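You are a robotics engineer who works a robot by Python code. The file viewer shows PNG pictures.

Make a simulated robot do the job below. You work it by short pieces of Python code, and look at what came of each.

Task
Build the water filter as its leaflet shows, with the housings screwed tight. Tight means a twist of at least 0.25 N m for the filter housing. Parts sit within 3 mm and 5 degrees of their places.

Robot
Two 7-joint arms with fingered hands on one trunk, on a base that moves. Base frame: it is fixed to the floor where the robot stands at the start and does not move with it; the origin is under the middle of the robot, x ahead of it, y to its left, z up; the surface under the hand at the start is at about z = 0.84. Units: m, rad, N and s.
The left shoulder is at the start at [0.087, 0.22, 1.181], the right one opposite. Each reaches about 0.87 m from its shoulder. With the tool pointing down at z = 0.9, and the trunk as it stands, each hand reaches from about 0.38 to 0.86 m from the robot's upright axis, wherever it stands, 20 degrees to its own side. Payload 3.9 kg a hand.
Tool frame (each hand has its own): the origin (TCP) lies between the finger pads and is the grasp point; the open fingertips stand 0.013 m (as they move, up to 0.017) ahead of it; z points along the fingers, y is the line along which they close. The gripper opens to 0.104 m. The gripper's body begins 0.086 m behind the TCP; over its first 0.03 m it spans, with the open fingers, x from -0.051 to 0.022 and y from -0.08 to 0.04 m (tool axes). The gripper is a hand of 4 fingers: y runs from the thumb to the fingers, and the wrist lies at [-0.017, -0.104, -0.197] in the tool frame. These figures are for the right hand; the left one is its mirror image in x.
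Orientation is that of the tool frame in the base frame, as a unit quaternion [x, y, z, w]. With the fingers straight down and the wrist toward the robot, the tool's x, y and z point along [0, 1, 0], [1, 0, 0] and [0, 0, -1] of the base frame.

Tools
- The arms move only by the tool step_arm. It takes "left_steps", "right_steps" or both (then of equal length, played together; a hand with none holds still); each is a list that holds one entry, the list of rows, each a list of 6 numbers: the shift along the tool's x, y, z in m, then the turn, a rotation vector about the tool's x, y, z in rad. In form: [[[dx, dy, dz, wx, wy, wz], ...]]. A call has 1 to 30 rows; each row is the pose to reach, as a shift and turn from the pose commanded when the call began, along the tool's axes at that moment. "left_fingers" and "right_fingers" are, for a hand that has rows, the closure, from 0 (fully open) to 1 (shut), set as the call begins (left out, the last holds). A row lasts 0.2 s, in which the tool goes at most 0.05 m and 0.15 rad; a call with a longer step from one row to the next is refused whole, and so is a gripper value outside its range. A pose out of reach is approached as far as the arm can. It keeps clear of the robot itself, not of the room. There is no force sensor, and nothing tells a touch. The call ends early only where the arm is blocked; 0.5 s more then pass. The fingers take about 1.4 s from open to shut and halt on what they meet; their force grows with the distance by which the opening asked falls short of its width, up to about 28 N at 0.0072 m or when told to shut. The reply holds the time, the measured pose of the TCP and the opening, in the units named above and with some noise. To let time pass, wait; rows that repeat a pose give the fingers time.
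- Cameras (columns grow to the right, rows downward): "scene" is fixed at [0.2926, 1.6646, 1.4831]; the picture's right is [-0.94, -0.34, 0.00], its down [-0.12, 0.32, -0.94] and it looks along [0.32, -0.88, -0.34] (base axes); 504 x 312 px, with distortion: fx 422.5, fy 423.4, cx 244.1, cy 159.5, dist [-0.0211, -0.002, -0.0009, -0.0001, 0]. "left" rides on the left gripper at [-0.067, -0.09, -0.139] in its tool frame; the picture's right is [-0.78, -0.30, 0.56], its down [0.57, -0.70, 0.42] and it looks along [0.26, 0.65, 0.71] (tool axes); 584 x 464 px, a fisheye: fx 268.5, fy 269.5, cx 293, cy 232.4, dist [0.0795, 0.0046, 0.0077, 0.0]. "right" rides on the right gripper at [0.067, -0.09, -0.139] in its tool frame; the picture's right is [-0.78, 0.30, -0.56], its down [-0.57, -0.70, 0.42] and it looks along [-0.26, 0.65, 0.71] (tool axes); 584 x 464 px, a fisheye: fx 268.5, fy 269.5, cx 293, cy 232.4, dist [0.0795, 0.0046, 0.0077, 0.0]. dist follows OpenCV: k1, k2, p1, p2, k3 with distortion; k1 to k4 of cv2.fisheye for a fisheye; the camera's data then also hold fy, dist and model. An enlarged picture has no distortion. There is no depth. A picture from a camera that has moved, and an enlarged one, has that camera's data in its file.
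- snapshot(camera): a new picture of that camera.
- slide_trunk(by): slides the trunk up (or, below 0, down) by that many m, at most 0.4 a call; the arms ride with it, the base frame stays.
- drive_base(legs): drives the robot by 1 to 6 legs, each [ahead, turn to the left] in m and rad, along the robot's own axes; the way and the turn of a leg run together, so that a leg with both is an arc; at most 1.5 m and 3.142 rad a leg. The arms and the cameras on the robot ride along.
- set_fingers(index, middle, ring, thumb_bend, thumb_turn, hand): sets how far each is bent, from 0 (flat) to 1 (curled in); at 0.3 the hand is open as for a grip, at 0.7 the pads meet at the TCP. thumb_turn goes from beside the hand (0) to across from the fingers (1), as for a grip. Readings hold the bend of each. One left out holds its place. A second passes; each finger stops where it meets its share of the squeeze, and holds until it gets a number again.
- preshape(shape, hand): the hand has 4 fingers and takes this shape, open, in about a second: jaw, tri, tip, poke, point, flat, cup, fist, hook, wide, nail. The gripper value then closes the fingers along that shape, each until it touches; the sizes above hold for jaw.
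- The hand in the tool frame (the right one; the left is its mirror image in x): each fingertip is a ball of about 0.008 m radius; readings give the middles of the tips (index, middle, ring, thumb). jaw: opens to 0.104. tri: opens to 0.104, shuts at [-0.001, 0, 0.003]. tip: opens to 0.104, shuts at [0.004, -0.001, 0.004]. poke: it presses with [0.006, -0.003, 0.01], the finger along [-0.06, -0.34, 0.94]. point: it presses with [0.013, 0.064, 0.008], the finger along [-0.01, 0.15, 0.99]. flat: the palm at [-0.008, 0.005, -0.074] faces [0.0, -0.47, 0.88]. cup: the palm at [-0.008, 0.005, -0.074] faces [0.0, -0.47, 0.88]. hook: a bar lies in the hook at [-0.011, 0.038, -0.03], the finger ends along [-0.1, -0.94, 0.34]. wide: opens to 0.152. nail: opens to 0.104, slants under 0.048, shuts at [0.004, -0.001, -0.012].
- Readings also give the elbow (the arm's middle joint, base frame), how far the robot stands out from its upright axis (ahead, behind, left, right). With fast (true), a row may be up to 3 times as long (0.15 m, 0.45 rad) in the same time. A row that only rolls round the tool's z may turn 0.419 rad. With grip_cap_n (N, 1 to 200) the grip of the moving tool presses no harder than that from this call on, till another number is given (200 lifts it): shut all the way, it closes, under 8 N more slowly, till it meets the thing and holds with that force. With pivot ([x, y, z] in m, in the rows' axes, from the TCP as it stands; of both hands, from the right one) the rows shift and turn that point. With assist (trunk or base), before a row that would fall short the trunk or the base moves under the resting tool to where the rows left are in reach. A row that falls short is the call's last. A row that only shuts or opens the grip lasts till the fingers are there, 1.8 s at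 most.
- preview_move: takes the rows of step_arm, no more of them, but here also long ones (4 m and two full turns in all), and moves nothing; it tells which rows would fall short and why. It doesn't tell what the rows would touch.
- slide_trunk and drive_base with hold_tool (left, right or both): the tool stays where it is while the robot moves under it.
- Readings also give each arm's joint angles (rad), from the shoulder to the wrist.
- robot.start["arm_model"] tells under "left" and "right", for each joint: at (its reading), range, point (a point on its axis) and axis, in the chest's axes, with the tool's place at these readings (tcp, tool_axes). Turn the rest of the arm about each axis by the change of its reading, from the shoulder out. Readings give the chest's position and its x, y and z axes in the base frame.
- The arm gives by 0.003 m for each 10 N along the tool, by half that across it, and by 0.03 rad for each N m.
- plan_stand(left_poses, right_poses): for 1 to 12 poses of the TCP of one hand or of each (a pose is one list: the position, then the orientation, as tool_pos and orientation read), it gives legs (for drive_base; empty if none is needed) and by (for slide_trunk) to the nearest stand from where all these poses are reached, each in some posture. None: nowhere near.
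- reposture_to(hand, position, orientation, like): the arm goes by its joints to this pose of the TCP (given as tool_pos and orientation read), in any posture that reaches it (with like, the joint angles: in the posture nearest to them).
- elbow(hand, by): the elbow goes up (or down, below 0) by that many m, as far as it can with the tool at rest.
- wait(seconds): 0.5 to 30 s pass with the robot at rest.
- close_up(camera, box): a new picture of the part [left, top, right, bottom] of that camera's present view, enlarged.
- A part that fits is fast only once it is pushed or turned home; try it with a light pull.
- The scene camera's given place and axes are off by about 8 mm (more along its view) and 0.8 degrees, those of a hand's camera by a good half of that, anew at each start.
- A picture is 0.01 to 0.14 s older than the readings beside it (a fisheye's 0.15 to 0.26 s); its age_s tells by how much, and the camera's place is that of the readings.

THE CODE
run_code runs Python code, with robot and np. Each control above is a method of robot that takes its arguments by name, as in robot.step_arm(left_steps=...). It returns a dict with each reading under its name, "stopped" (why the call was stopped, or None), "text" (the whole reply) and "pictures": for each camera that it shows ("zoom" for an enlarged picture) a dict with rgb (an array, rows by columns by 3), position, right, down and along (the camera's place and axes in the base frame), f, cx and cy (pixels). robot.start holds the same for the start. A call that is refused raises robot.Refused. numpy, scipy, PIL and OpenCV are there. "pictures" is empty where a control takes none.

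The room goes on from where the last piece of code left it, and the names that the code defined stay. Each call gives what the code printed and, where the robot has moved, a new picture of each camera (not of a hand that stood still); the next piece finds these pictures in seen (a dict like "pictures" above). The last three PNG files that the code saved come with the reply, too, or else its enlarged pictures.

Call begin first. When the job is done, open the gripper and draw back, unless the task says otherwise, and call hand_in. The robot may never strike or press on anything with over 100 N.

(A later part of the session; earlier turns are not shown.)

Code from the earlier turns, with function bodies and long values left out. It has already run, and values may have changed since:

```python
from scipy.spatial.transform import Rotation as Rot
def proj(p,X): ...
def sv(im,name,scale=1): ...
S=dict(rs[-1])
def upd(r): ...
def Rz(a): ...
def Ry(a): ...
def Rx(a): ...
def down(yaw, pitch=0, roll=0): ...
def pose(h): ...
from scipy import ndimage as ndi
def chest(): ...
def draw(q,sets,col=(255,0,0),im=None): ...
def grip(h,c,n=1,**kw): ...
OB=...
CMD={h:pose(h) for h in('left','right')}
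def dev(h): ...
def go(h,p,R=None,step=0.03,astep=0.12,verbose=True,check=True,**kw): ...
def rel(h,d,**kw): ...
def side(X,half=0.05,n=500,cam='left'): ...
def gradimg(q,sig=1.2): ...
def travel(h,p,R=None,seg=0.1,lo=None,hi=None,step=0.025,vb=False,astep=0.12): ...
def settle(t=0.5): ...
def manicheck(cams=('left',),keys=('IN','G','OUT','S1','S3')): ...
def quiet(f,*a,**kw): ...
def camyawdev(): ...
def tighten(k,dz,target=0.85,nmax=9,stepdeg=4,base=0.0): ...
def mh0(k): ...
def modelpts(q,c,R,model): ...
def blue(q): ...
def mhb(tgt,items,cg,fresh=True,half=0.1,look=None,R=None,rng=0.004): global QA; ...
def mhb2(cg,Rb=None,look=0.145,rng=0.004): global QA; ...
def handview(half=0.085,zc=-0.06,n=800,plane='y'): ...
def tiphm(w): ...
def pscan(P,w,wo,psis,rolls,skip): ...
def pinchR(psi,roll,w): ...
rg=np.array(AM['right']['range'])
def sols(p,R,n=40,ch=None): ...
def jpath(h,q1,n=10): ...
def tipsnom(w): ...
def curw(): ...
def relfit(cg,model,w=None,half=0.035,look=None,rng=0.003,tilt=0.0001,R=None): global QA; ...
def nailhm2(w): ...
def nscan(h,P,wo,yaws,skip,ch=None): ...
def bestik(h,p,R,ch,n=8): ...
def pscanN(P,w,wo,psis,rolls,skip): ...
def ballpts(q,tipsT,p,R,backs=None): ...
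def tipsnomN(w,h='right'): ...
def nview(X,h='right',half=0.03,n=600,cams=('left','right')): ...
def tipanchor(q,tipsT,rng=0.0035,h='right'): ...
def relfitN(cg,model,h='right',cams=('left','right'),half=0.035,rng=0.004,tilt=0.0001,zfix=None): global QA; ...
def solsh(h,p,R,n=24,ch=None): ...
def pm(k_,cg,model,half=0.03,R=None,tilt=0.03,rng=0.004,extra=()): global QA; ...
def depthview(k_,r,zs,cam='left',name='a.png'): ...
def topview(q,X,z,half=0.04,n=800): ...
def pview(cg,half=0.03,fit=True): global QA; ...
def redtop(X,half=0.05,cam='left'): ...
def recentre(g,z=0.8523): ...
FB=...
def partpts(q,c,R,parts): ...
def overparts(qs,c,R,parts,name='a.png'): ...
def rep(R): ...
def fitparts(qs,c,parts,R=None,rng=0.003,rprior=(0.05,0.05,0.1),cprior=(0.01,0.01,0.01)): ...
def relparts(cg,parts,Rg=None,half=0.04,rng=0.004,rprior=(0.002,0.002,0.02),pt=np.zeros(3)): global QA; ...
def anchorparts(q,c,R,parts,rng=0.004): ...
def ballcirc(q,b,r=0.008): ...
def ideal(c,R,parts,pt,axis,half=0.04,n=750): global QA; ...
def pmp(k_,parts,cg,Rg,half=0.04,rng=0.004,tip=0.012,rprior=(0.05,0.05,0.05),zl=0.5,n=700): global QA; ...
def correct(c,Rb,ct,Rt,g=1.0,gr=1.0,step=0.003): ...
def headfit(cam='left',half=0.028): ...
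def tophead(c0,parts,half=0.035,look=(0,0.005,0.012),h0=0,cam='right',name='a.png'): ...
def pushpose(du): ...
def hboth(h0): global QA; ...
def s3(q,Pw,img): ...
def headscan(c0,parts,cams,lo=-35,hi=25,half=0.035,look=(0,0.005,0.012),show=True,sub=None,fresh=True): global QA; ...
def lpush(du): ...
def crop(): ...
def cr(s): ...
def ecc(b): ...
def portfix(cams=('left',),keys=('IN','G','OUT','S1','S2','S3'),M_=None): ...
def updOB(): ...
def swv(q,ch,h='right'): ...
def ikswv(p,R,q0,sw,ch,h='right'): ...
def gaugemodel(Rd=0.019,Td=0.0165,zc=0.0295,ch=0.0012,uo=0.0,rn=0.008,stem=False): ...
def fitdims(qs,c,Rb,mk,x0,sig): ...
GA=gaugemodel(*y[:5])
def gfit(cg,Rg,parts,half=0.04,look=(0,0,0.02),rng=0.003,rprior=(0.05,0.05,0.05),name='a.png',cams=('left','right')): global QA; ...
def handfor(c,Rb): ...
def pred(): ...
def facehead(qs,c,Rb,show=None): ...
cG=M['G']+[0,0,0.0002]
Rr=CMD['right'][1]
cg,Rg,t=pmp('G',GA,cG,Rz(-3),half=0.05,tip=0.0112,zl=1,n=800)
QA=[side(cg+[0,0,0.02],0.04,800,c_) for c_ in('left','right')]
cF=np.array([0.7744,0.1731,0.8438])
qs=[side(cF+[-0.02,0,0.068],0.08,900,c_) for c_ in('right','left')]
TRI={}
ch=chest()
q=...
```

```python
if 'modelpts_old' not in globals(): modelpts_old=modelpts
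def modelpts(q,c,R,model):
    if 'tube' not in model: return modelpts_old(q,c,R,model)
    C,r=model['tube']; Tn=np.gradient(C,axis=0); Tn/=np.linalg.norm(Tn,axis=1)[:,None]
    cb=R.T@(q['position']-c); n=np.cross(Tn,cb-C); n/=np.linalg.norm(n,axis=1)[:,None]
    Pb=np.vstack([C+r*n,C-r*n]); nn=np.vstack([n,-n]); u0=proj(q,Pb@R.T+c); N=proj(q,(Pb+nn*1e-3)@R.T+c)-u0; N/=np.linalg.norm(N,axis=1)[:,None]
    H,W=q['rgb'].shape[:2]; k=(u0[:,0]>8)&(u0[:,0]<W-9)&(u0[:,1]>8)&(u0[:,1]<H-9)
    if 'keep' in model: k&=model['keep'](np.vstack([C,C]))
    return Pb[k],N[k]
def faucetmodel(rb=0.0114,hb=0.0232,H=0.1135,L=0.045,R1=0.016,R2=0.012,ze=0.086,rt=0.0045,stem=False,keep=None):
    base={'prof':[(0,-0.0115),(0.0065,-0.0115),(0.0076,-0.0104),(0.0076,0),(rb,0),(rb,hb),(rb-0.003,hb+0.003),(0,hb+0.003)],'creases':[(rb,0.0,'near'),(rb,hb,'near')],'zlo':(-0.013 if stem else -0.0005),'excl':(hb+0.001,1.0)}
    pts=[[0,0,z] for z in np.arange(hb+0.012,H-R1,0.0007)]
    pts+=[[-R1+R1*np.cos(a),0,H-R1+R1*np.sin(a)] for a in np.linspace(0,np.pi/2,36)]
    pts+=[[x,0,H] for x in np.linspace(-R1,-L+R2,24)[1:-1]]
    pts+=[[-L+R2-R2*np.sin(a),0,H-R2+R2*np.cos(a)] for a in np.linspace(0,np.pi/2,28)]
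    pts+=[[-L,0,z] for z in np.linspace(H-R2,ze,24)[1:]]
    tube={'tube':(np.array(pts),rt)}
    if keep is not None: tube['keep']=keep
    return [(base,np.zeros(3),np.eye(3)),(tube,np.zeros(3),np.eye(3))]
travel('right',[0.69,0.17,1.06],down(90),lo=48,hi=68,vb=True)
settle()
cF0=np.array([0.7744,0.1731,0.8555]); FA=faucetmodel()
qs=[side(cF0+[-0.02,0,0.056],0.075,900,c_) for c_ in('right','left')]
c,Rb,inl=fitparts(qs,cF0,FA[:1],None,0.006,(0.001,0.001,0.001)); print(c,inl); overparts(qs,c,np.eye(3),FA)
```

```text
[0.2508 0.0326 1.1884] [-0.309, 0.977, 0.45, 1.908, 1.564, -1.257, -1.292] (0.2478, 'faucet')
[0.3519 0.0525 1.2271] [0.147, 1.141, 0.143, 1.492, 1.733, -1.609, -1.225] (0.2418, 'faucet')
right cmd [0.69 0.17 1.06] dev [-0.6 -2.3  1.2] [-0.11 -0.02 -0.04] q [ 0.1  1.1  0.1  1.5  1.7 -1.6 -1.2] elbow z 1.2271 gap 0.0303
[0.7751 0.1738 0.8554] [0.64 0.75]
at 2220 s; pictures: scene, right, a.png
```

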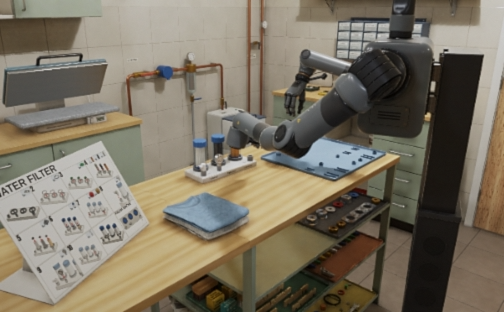

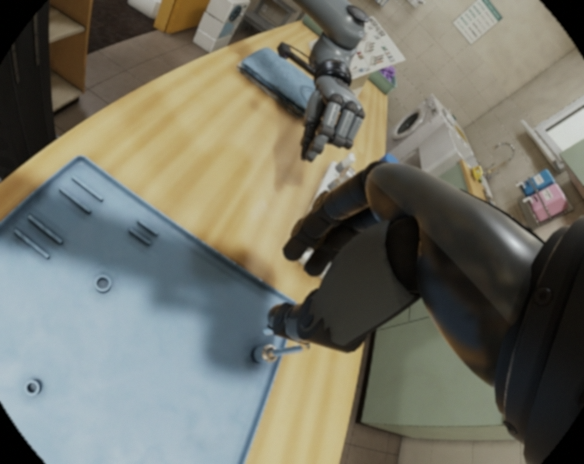

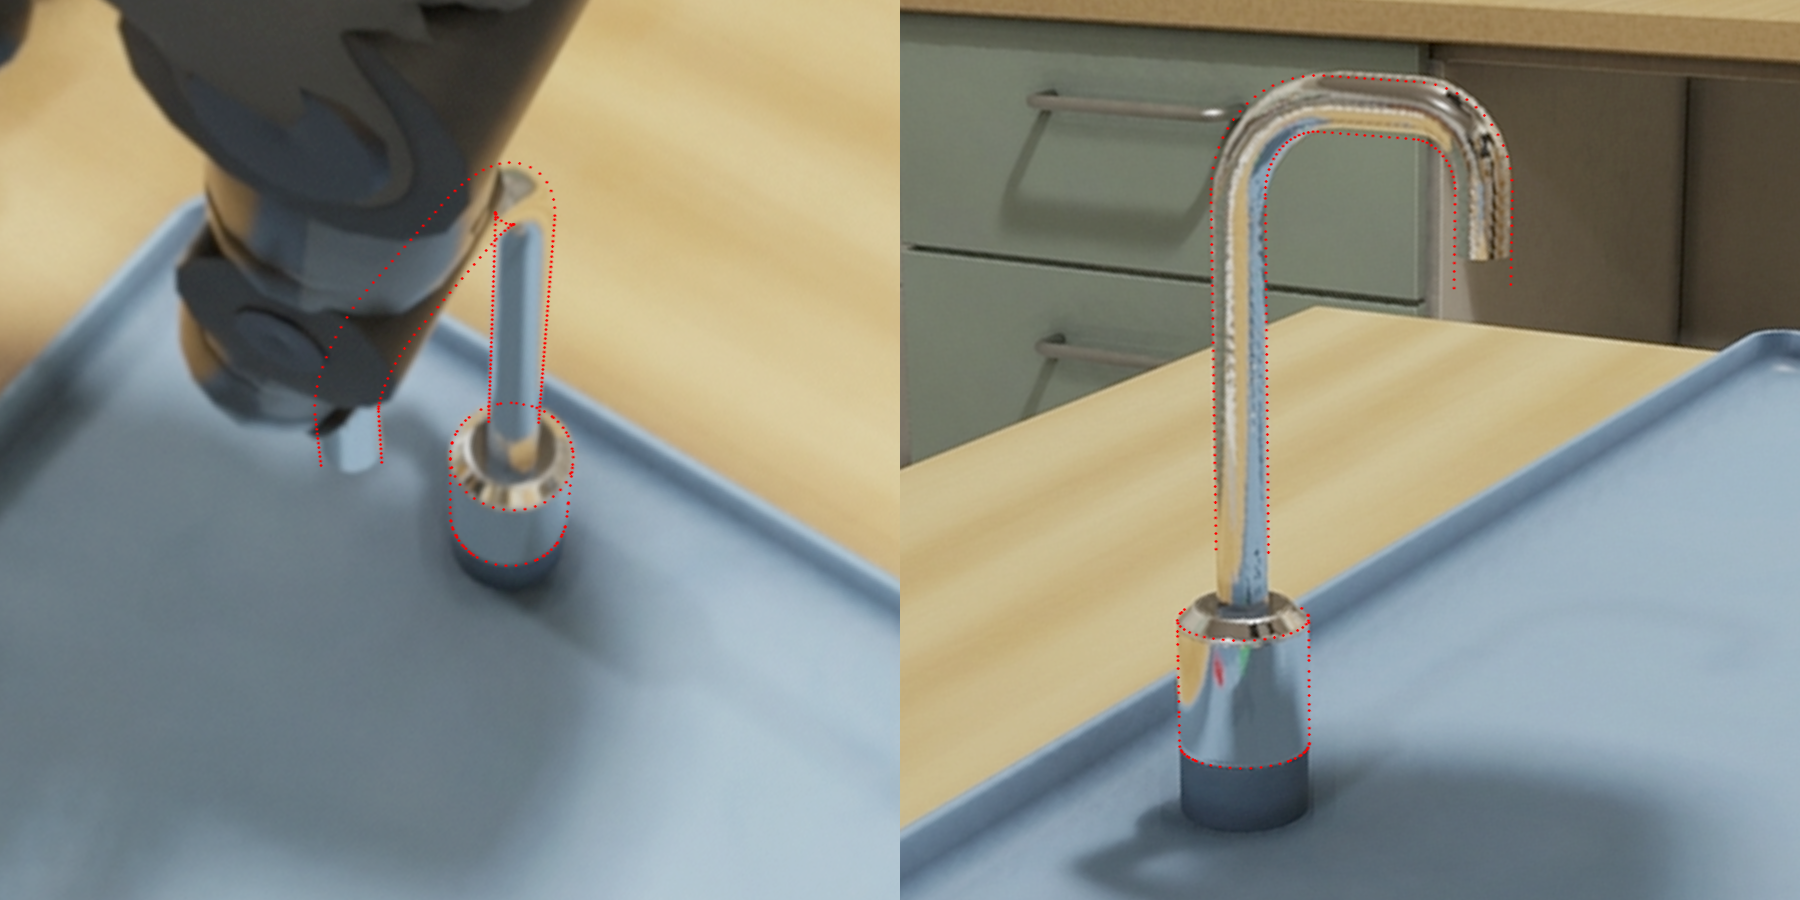

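```python
mk=lambda rb,hb,H,L,R1,R2,rt: faucetmodel(rb,hb,H,L,R1,R2,0.091,rt)
yf,s=fitdims(qs,c,np.eye(3),mk,[0.0114,0.0230,0.114,0.045,0.0175,0.0135,0.0044],[0.0005,0.001,0.002,0.001,0.003,0.003,0.0003]); print((yf*1000).round(2),s)
FA=mk(*yf[:7]); cF0=c+yf[7:10]
cF0,RF0,inl=fitparts(qs,cF0,FA,None,0.001,(0.003,0.003,0.05)); print(cF0,rep(RF0),inl); overparts(qs,cF0,RF0,FA)
```

```text
[ 11.47  23.26 114.34  44.95  20.11  11.71   4.36   0.17  -0.04   0.02   0.26] 0.5702970297029702
[0.7752 0.1737 0.8554] heading 0.2 tilt [ 0.1 -0. ] [0.4  0.74]
at 2220 s; pictures: a.png
```

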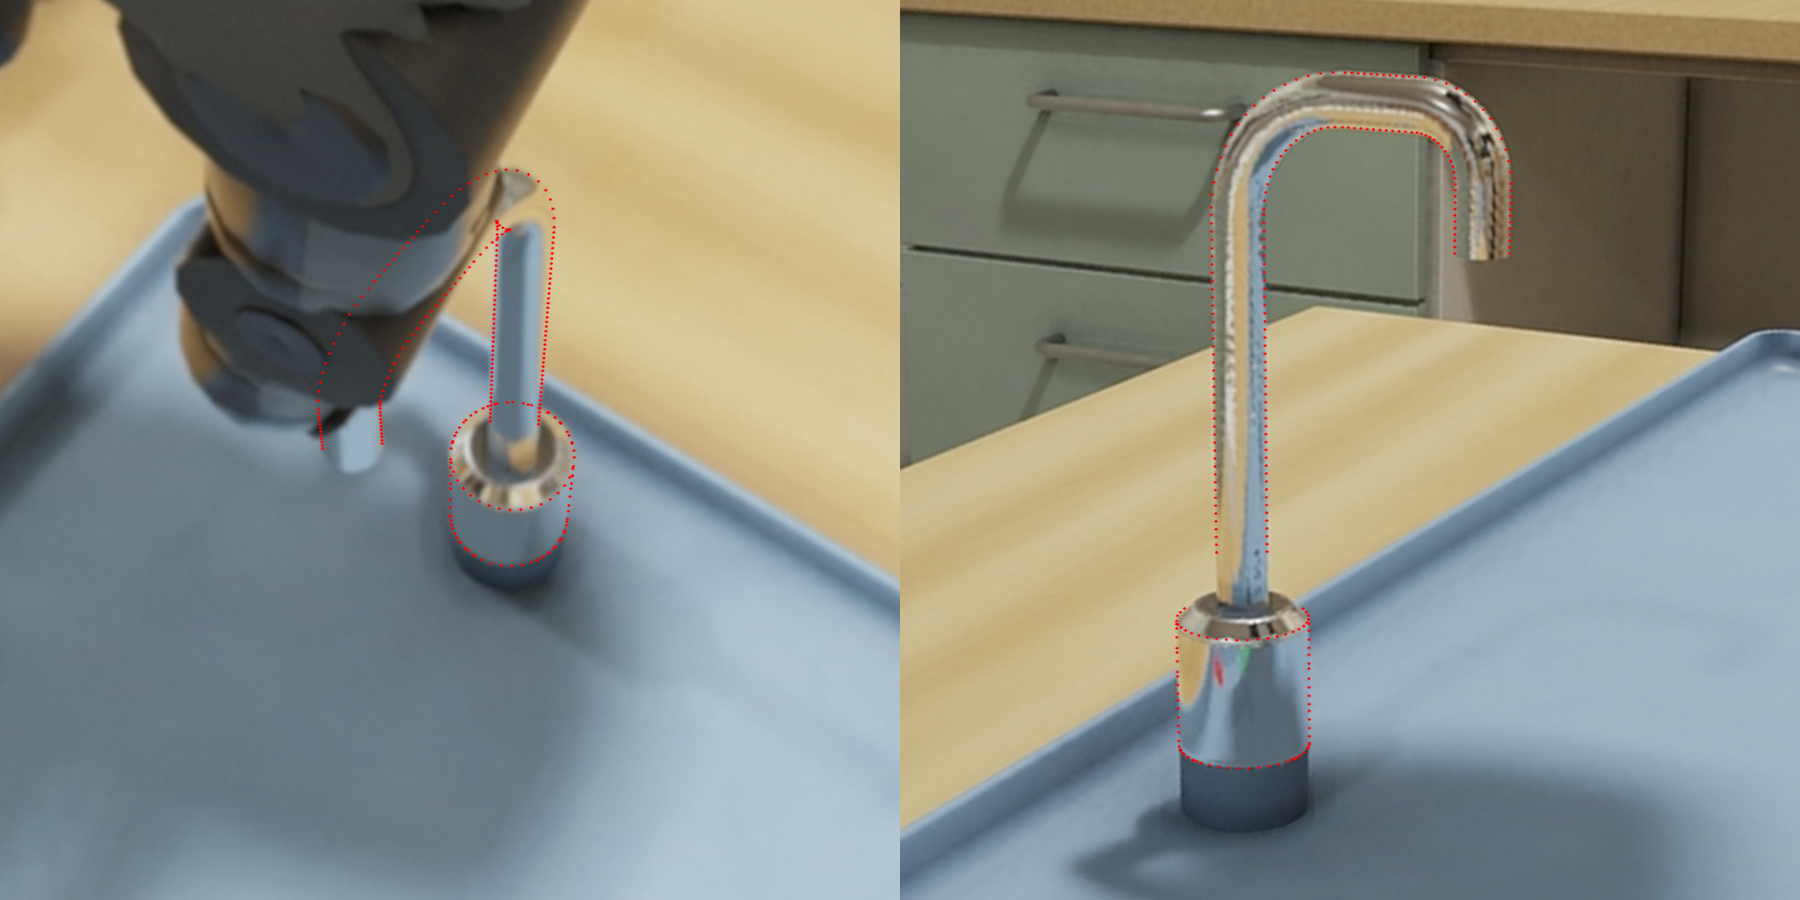

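```python
RFg=down(90.2); pF=cF0+np.array([-0.0245,0.0004,0.1143+0.0030])
go('right',pF+[0,0,0.04],RFg,step=0.015)
go('right',pF+[0,0,0.002],RFg,step=0.005)
def idealtri(pT,RT_,c,Rb,parts,half=0.05,n=800,look=(-0.022,0,0.098)):
    global QA
    settle(); tp=np.mean([np.array(upd(robot.wait(seconds=0.5))['right_fingertips']) for i in range(2)],0)[[0,1,3]]
    QA=[anchorparts(side(c+np.array(look),half,n,c_),c,Rb,parts) for c_ in('left','right')]; ims=[]
    for q in QA:
        im=(255*(q['rgb']/255.)**0.65).astype(np.uint8); draw(q,[q['apts'][::2]],(0,255,255),im)
        draw(q,[ballcirc(q,pT+RT_@t) for t in tp],(255,255,0),im); ims.append(im)
    sv(np.hstack(ims),'a.png'); print('pose-target',((pose('right')[0]-pT)*1000).round(1),[q['anch'] for q in QA])
idealtri(pF,RFg,cF0,RF0,FA)
```

```text
right cmd [0.7507 0.1741 1.0127] dev mm [-0.7 -1.4  2. ] deg [-0.11 -0.02 -0.13] elbow z 1.2209
right cmd [0.7507 0.1741 0.9747] dev mm [ 0.7 -0.4  0.5] deg [-0.2  -0.16 -0.13] elbow z 1.2104
pose-target [ 0.3 -0.   2.8] [(array([0.1, 0.1]), np.float64(0.63)), (array([0.1, 0.1]), np.float64(0.42))]
at 2225 s; pictures: scene, right, a.png
```

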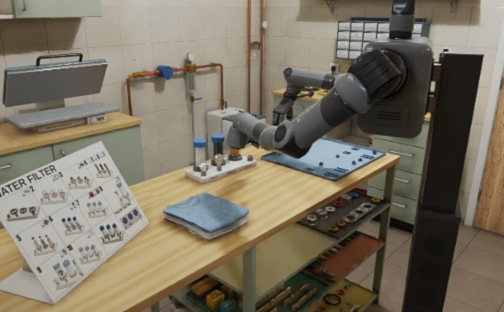

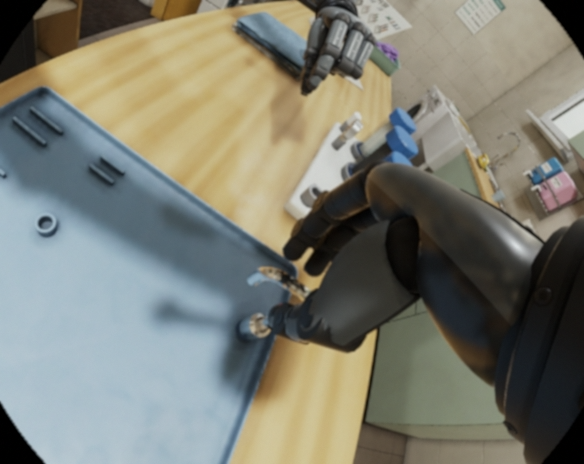

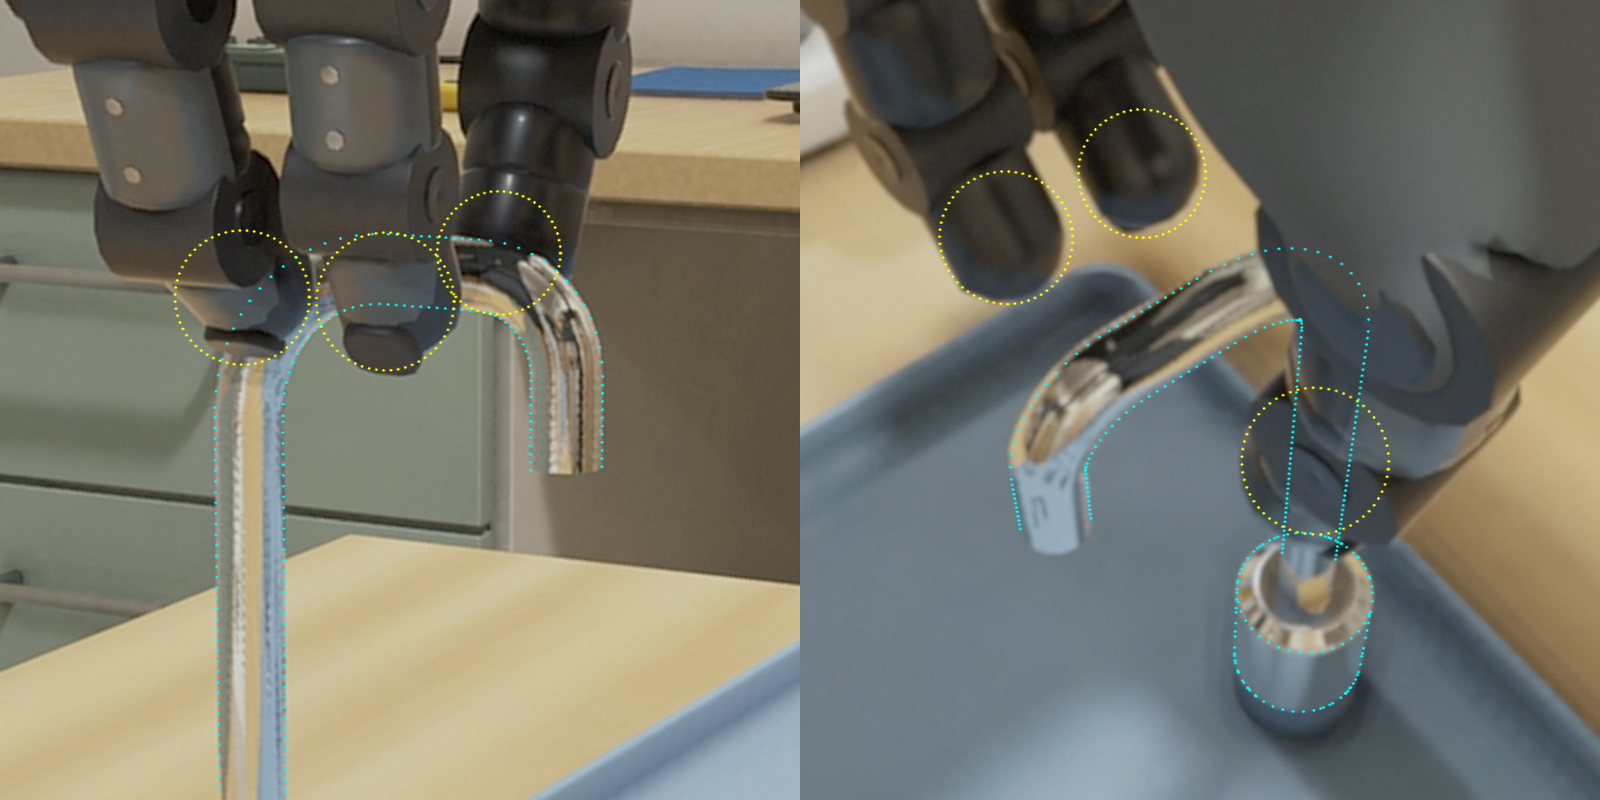

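```python
rel('right',[0,0,-0.0025],step=0.001)
grip('right',0.86,3,grip_cap_n=6)
idealtri(pF,RFg,cF0,RF0,FA,half=0.04,look=(-0.022,0,0.105))
```

```text
right cmd [0.7507 0.1741 0.9722] dev mm [ 0.1 -0.3  0.3] deg [-0.2  -0.16 -0.24] elbow z 1.2088
pose-target [ 0.  -0.3 -0. ] [(array([0. , 0.1]), np.float64(0.55)), (array([ 0.8, -0.2]), np.float64(0.42))]
at 2229 s; pictures: scene, right, a.png
```

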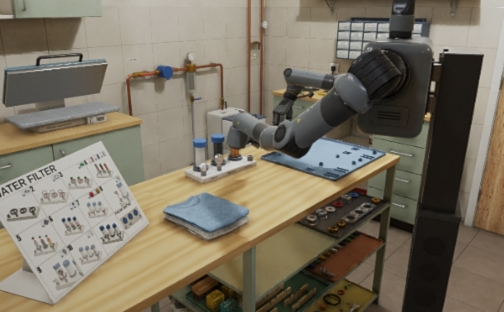

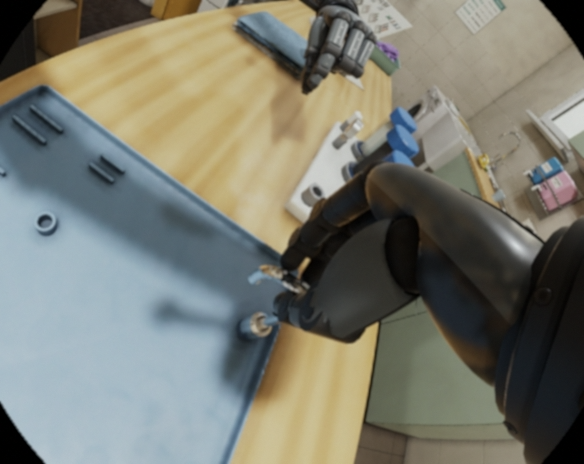

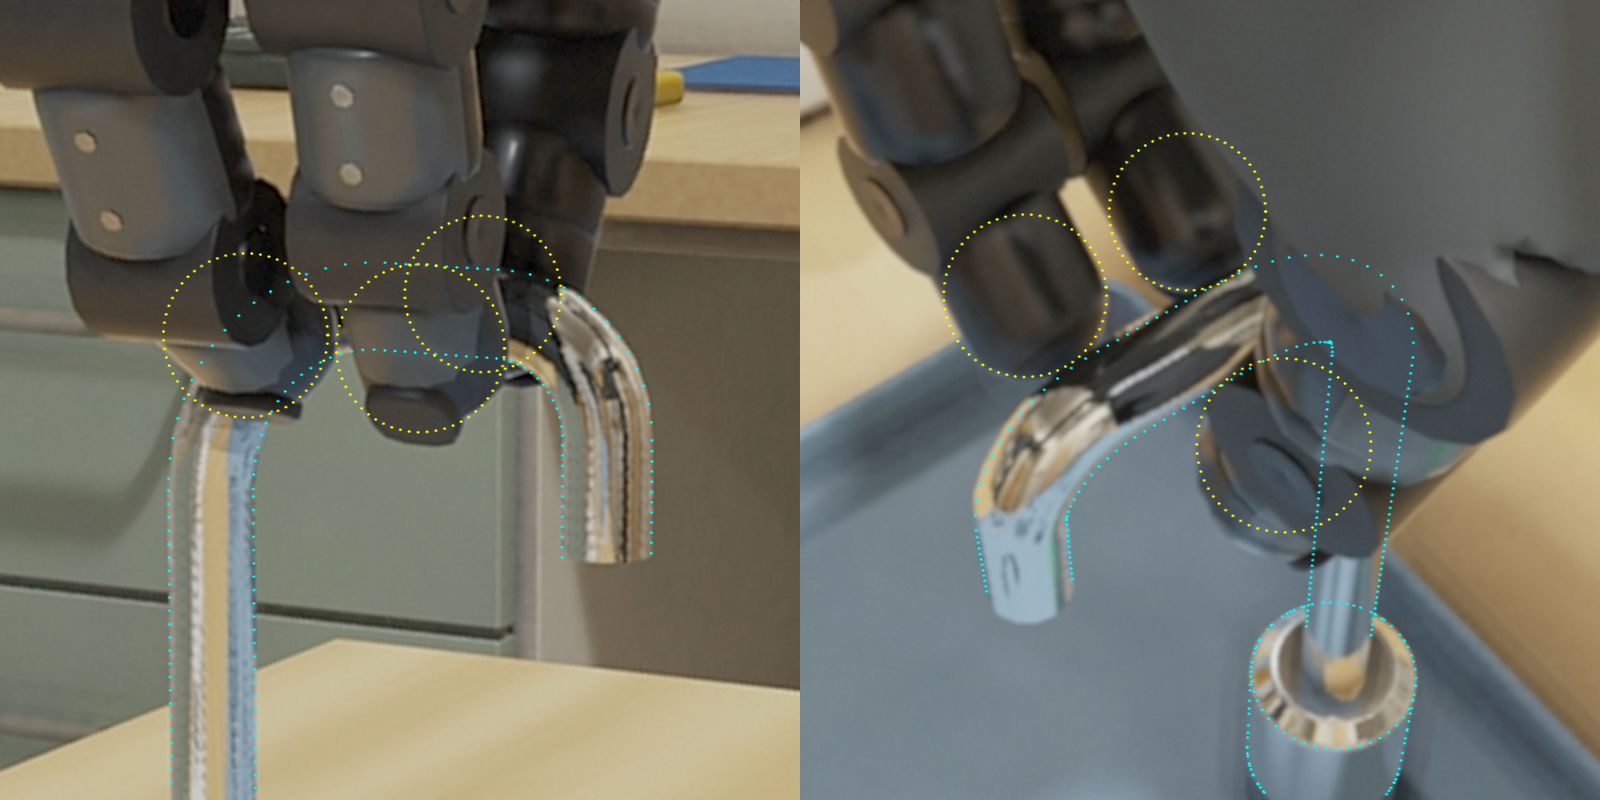

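```python
grip('right',1.0,6,grip_cap_n=7); settle()
print(S['right_finger_gap'],(np.array(S['right_fingertips'])*1000).round(1).tolist(),dev('right'))
def ffit(cg,Rg,parts,name='a.png',rng=0.003,half=0.078,rprior=(0.05,0.05,0.05),cams=('left','right')):
    global QA
    settle(); QA=[side(cg+np.array([-0.018,0,0.05]),half,900,c_) for c_ in cams]
    c,Rb,inl=fitparts(QA,cg,parts,Rg,rng,rprior); overparts(QA,c,Rb,parts,name); print(c.round(4),((c-cg)*1000).round(1),rep(Rb),inl); return c,Rb
keepF=lambda C:(C[:,2]<0.100)|(C[:,0]<-0.041)
FH=faucetmodel(*yf[:6],0.091,yf[6],keep=keepF)
c,Rb=ffit(cF0,RF0,FH)
```

```text
0.0056 [[8.4, 10.0, 4.2], [-10.8, 8.7, 4.0], [-29.8, -6.0, -64.1], [-0.3, -10.7, 2.8]] (array([-1.1138, -1.4011,  0.0675]), array([-0.2008, -0.1592, -0.2413]))
[0.7758 0.1725 0.8553] [ 0.6 -1.2 -0.1] heading -1.6 tilt [-0.2 -1.3] [0.72 0.42]
at 2232 s; pictures: scene, right, a.png
```

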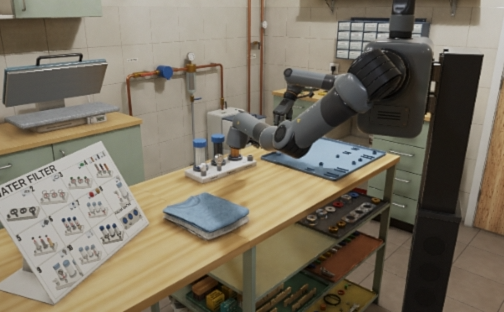

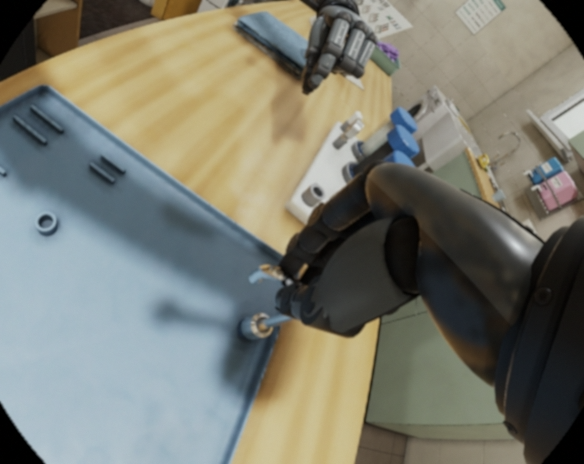

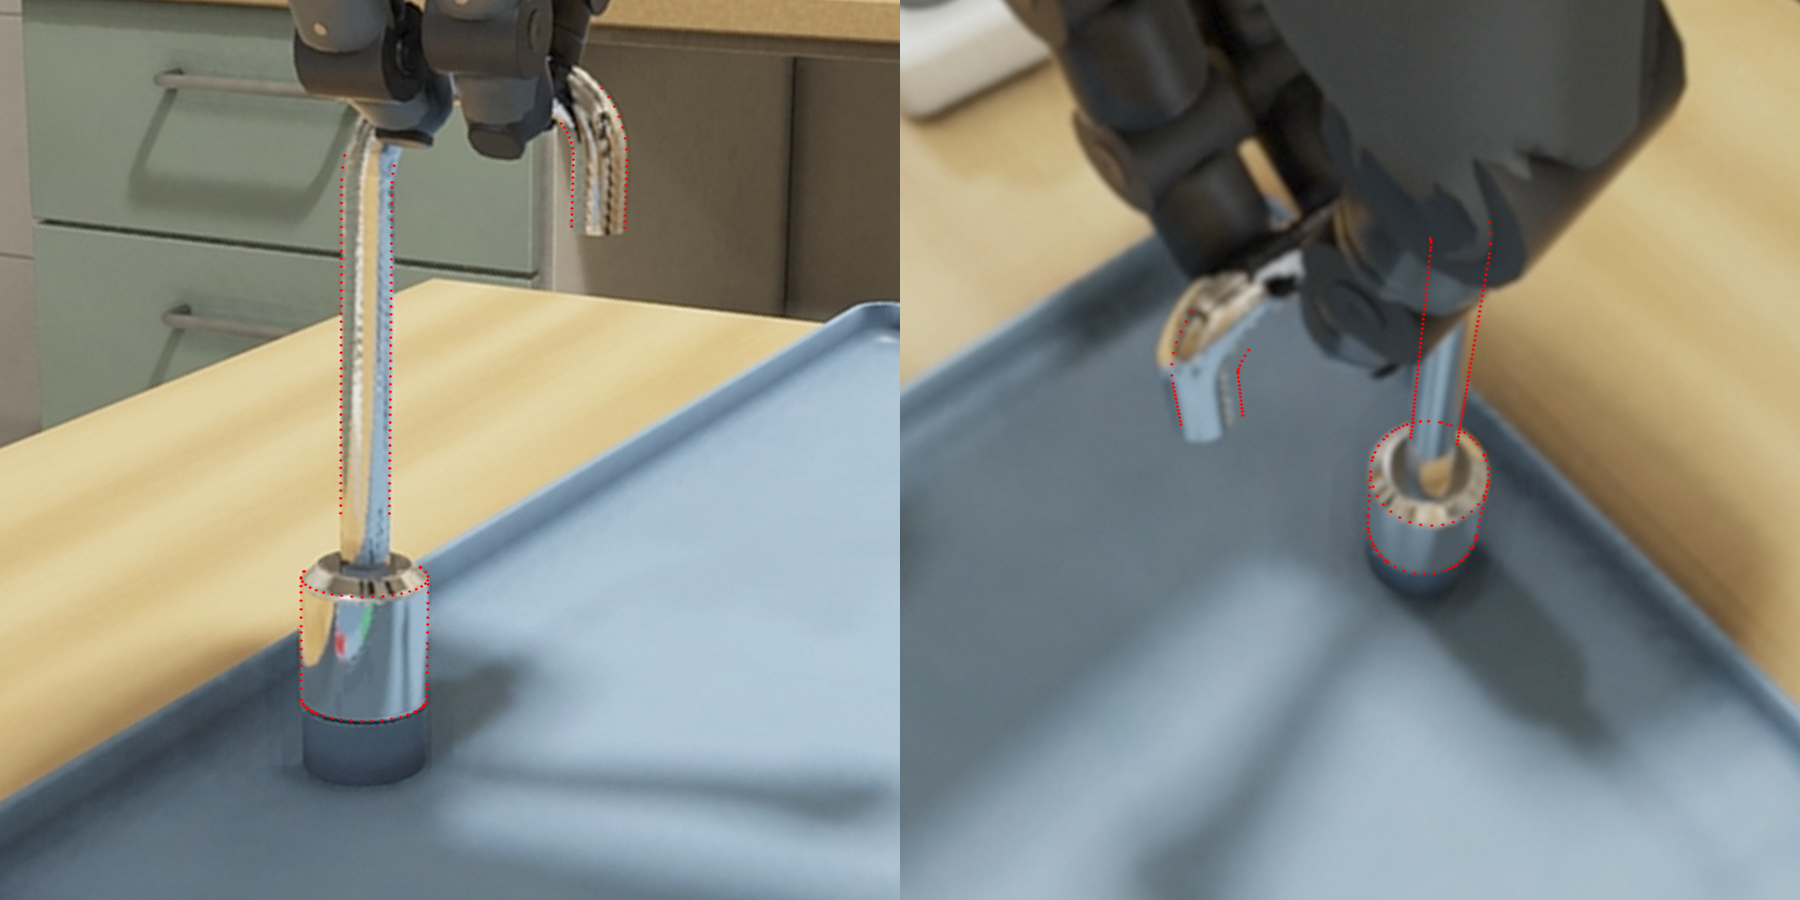

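```python
rel('right',[0.0003,0.0012,0.006],step=0.0012)
c1,R1=ffit(c+[0,0.0005,0.006],np.eye(3)@Rz(-2),FH,'b.png')
print(S['right_finger_gap'],(np.array(S['right_fingertips'])*1000).round(1).tolist())
```

```text
right cmd [0.751  0.1753 0.9782] dev mm [-1.  -0.5  0.3] deg [-0.2  -0.16 -0.24] elbow z 1.2112
[0.7744 0.1736 0.8613] [-1.4  0.6 -0. ] heading -2.8 tilt [ 0.3 -0.5] [0.74 0.45]
0.0056 [[8.4, 10.0, 4.2], [-10.8, 8.7, 4.0], [-30.0, -4.6, -63.8], [-0.3, -10.7, 2.8]]
at 2234 s; pictures: scene, right, b.png
```

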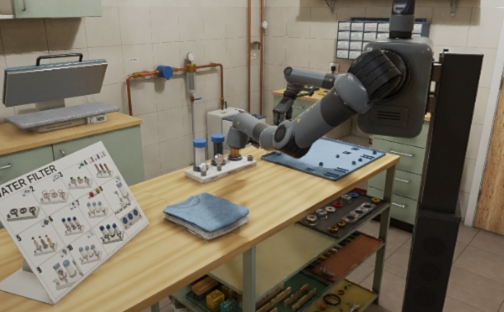

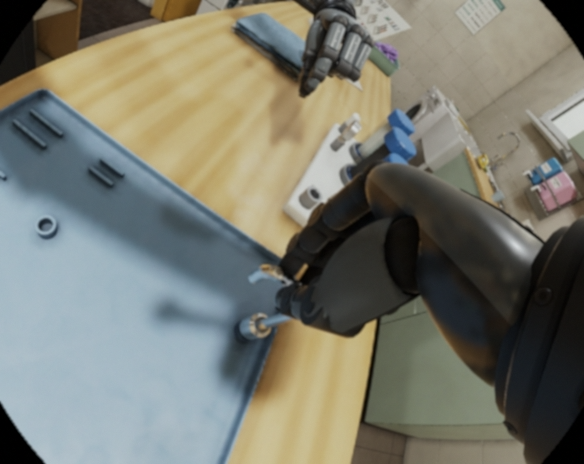

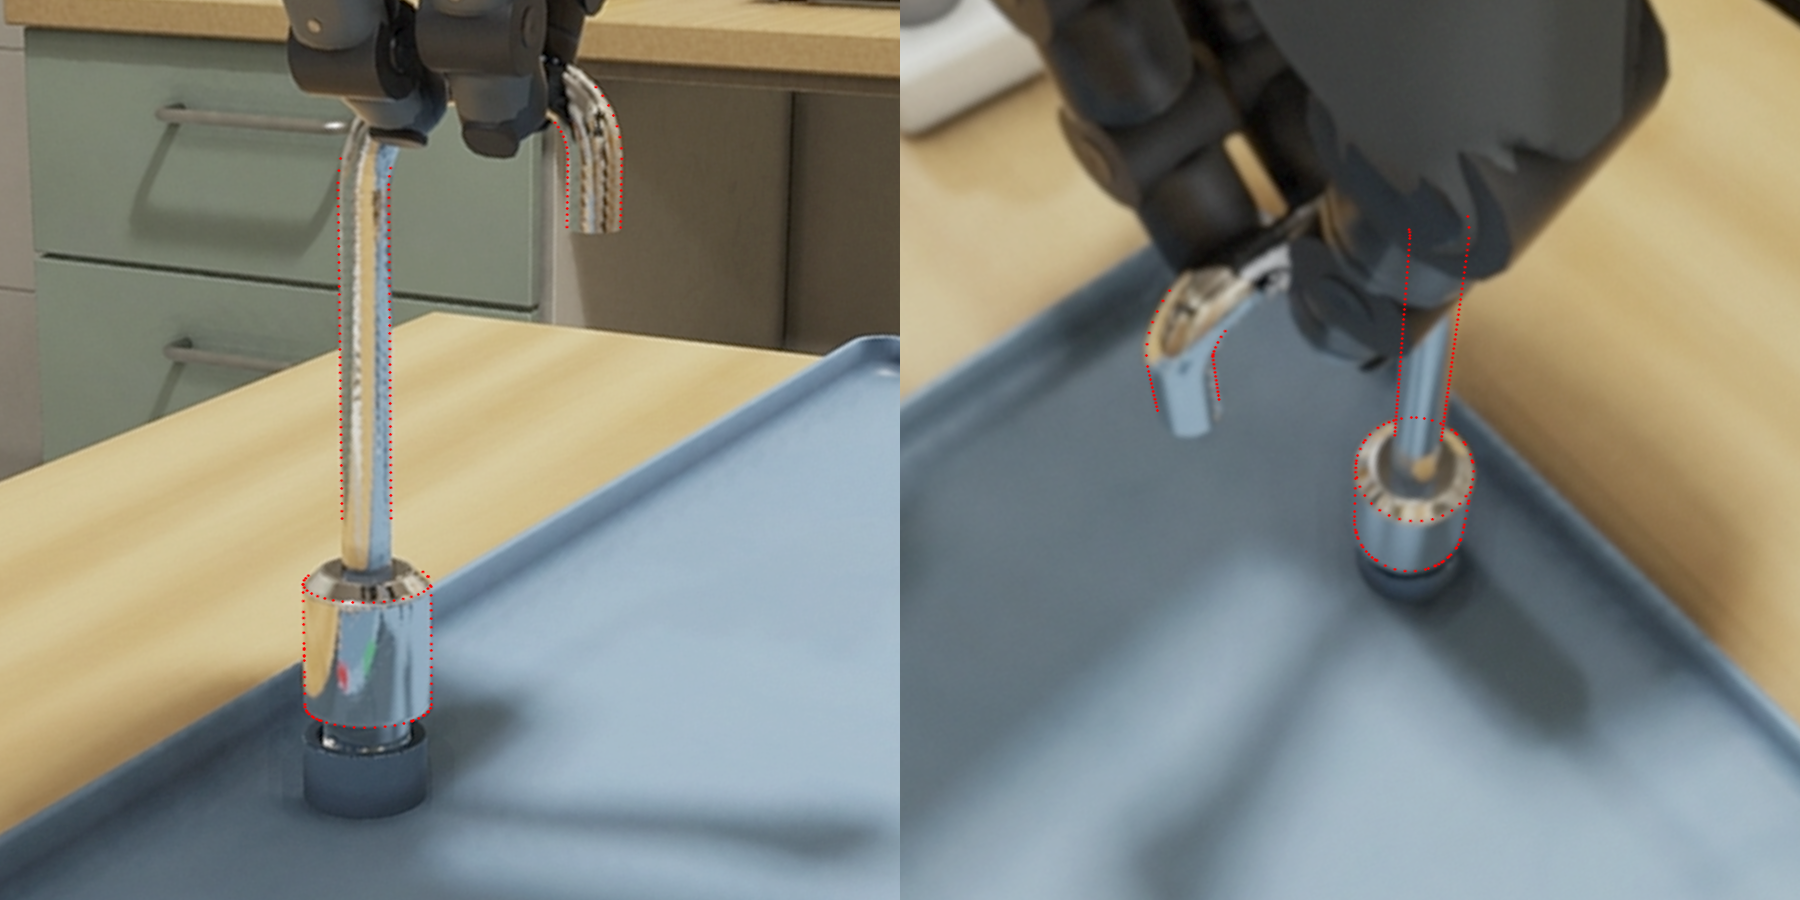

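```python
rel('right',[0,0,0.012],step=0.002)
FHS=faucetmodel(*yf[:6],0.091,yf[6],stem=True,keep=keepF)
c1,R1=ffit(c1+[0,0,0.012],R1,FHS,'b.png',rng=0.005)
upd(robot.wait(seconds=4))
c2,R2=ffit(c1,R1,FHS,'a.png')
print(S['right_finger_gap'],(np.array(S['right_fingertips'])*1000).round(1).tolist())
```

```text
right cmd [0.751  0.1753 0.9902] dev mm [-1.1 -0.5  0.5] deg [-0.2  -0.16 -0.24] elbow z 1.2123
[0.7705 0.1736 0.8722] [-3.9  0.  -1.2] heading -3.1 tilt [ 0.2 -1.7] [0.41 0.32]
[0.7684 0.1729 0.8716] [-2.1 -0.7 -0.6] heading -1.9 tilt [-0.  -1.7] [0.31 0.26]
0.0057 [[8.4, 10.0, 4.2], [-11.1, 9.2, 4.3], [-30.0, -4.6, -63.8], [0.8, -11.8, 2.3]]
at 2241 s; pictures: scene, right, b.png, a.png
```

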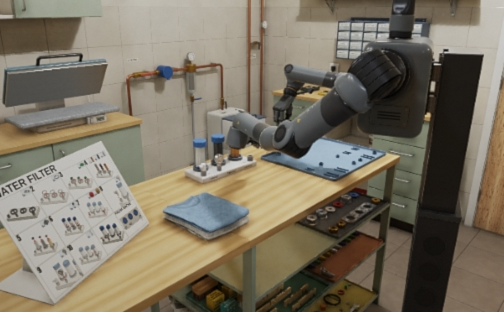

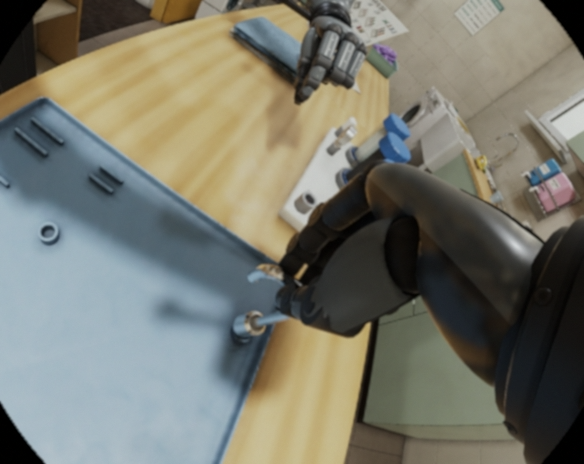

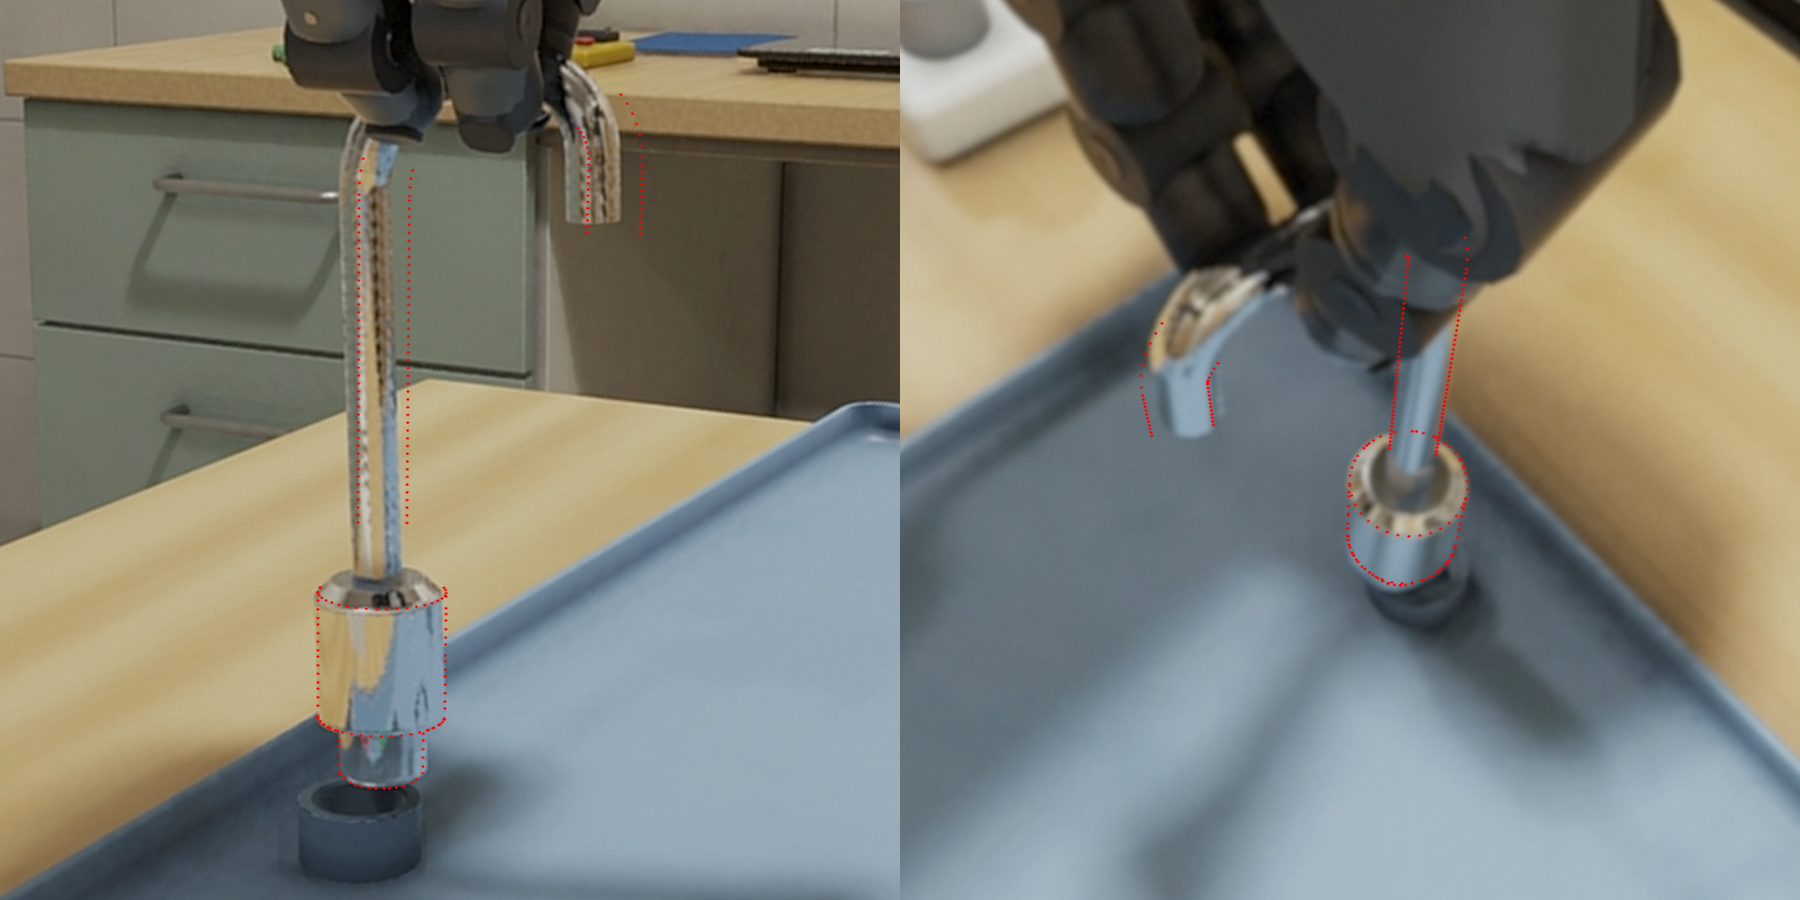

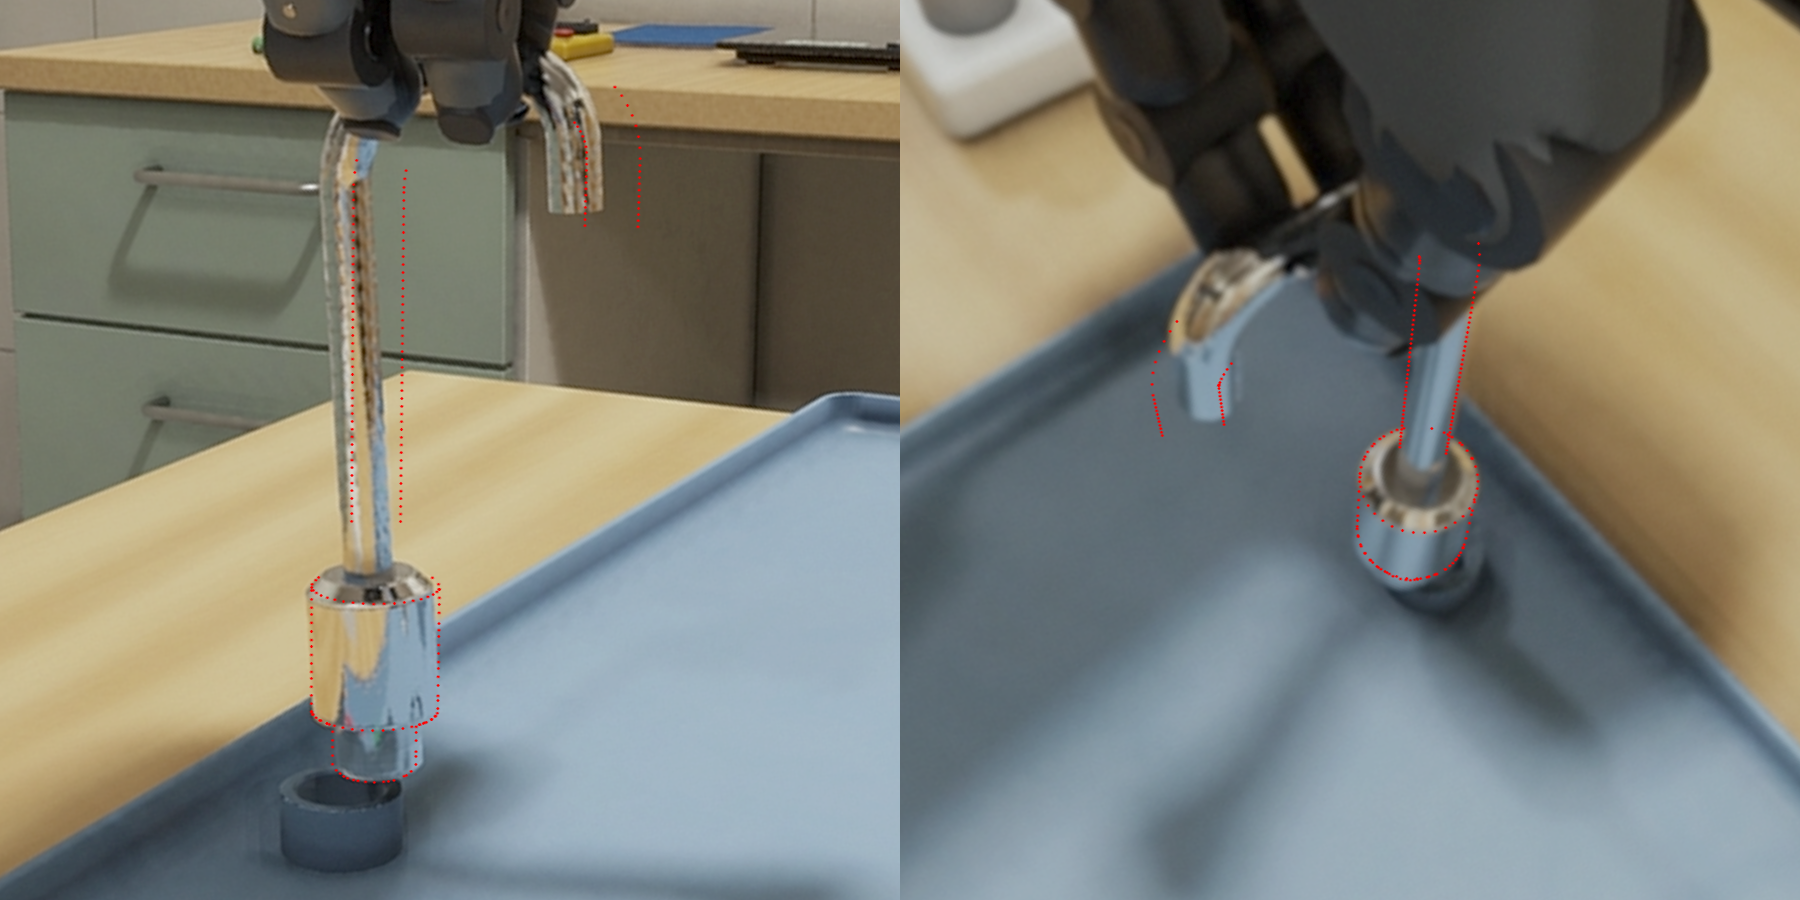

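```python
PIN=np.array([-0.0245,0,0.1143])
def pendfit(qs,top,h0,parts,pr=(-2,14),rr=(-4,4),p0=3.0,name='a.png',vb=True):
    # top: world position of the gripped point; scan pitch (top toward +u) and roll
    R0=Ry(p0)@Rz(h0); c0=top-R0@PIN; D=[]
    for q in qs:
        Pb,N=partpts(q,c0,R0,parts); gx,gy=gradimg(q); D.append((q,Pb[::2],N[::2],ndi.gaussian_filter(gx,(1.2,1.2,0)),ndi.gaussian_filter(gy,(1.2,1.2,0))))
    best=(-1,)
    for p in np.arange(pr[0],pr[1]+0.01,0.3):
        for r in np.arange(rr[0],rr[1]+0.01,0.4):
            R=Rx(r)@Ry(p)@Rz(h0); sc=0
            for q,Pb,N,gx,gy in D:
                uv=np.round(proj(q,(Pb-PIN)@R.T+top)).astype(int).clip(0,gx.shape[0]-1)
                g=gx[uv[:,1],uv[:,0]]*N[:,:1]+gy[uv[:,1],uv[:,0]]*N[:,1:]; sc+=np.sqrt(np.linalg.norm(g,axis=1)).mean()
            if sc>best[0]: best=(sc,p,r,R)
    R=best[3]; c,Rb,inl=fitparts(qs,top-R@PIN,parts,R,0.0015,(0.03,0.03,0.05),(0.003,0.003,0.003))
    if name: overparts(qs,c,Rb,parts,name)
    if vb: print('scan',np.round(best[1:3],1),'->',c.round(4),rep(Rb),inl,'top off',((c+Rb@PIN-top)*1000).round(1))
    return c,Rb
if 'Ry' not in globals(): Ry=lambda d: Rot.from_euler('y',d,degrees=True).as_matrix()
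def pinchpt():
    p,R=pose('right'); return p+R@np.array([0,-0.0007,0.003])
import time; t0=time.time()
c2,R2=pendfit(QA,pinchpt(),-2.8,FHS); print(time.time()-t0)
```

```text
scan [3.4 0.4] -> [0.7681 0.1725 0.8714] heading -1.9 tilt [3.2 0.6] [0.71 0.24] top off [-0.   0.5 -0.8]
4.9926934242248535
at 2241 s; pictures: a.png
```

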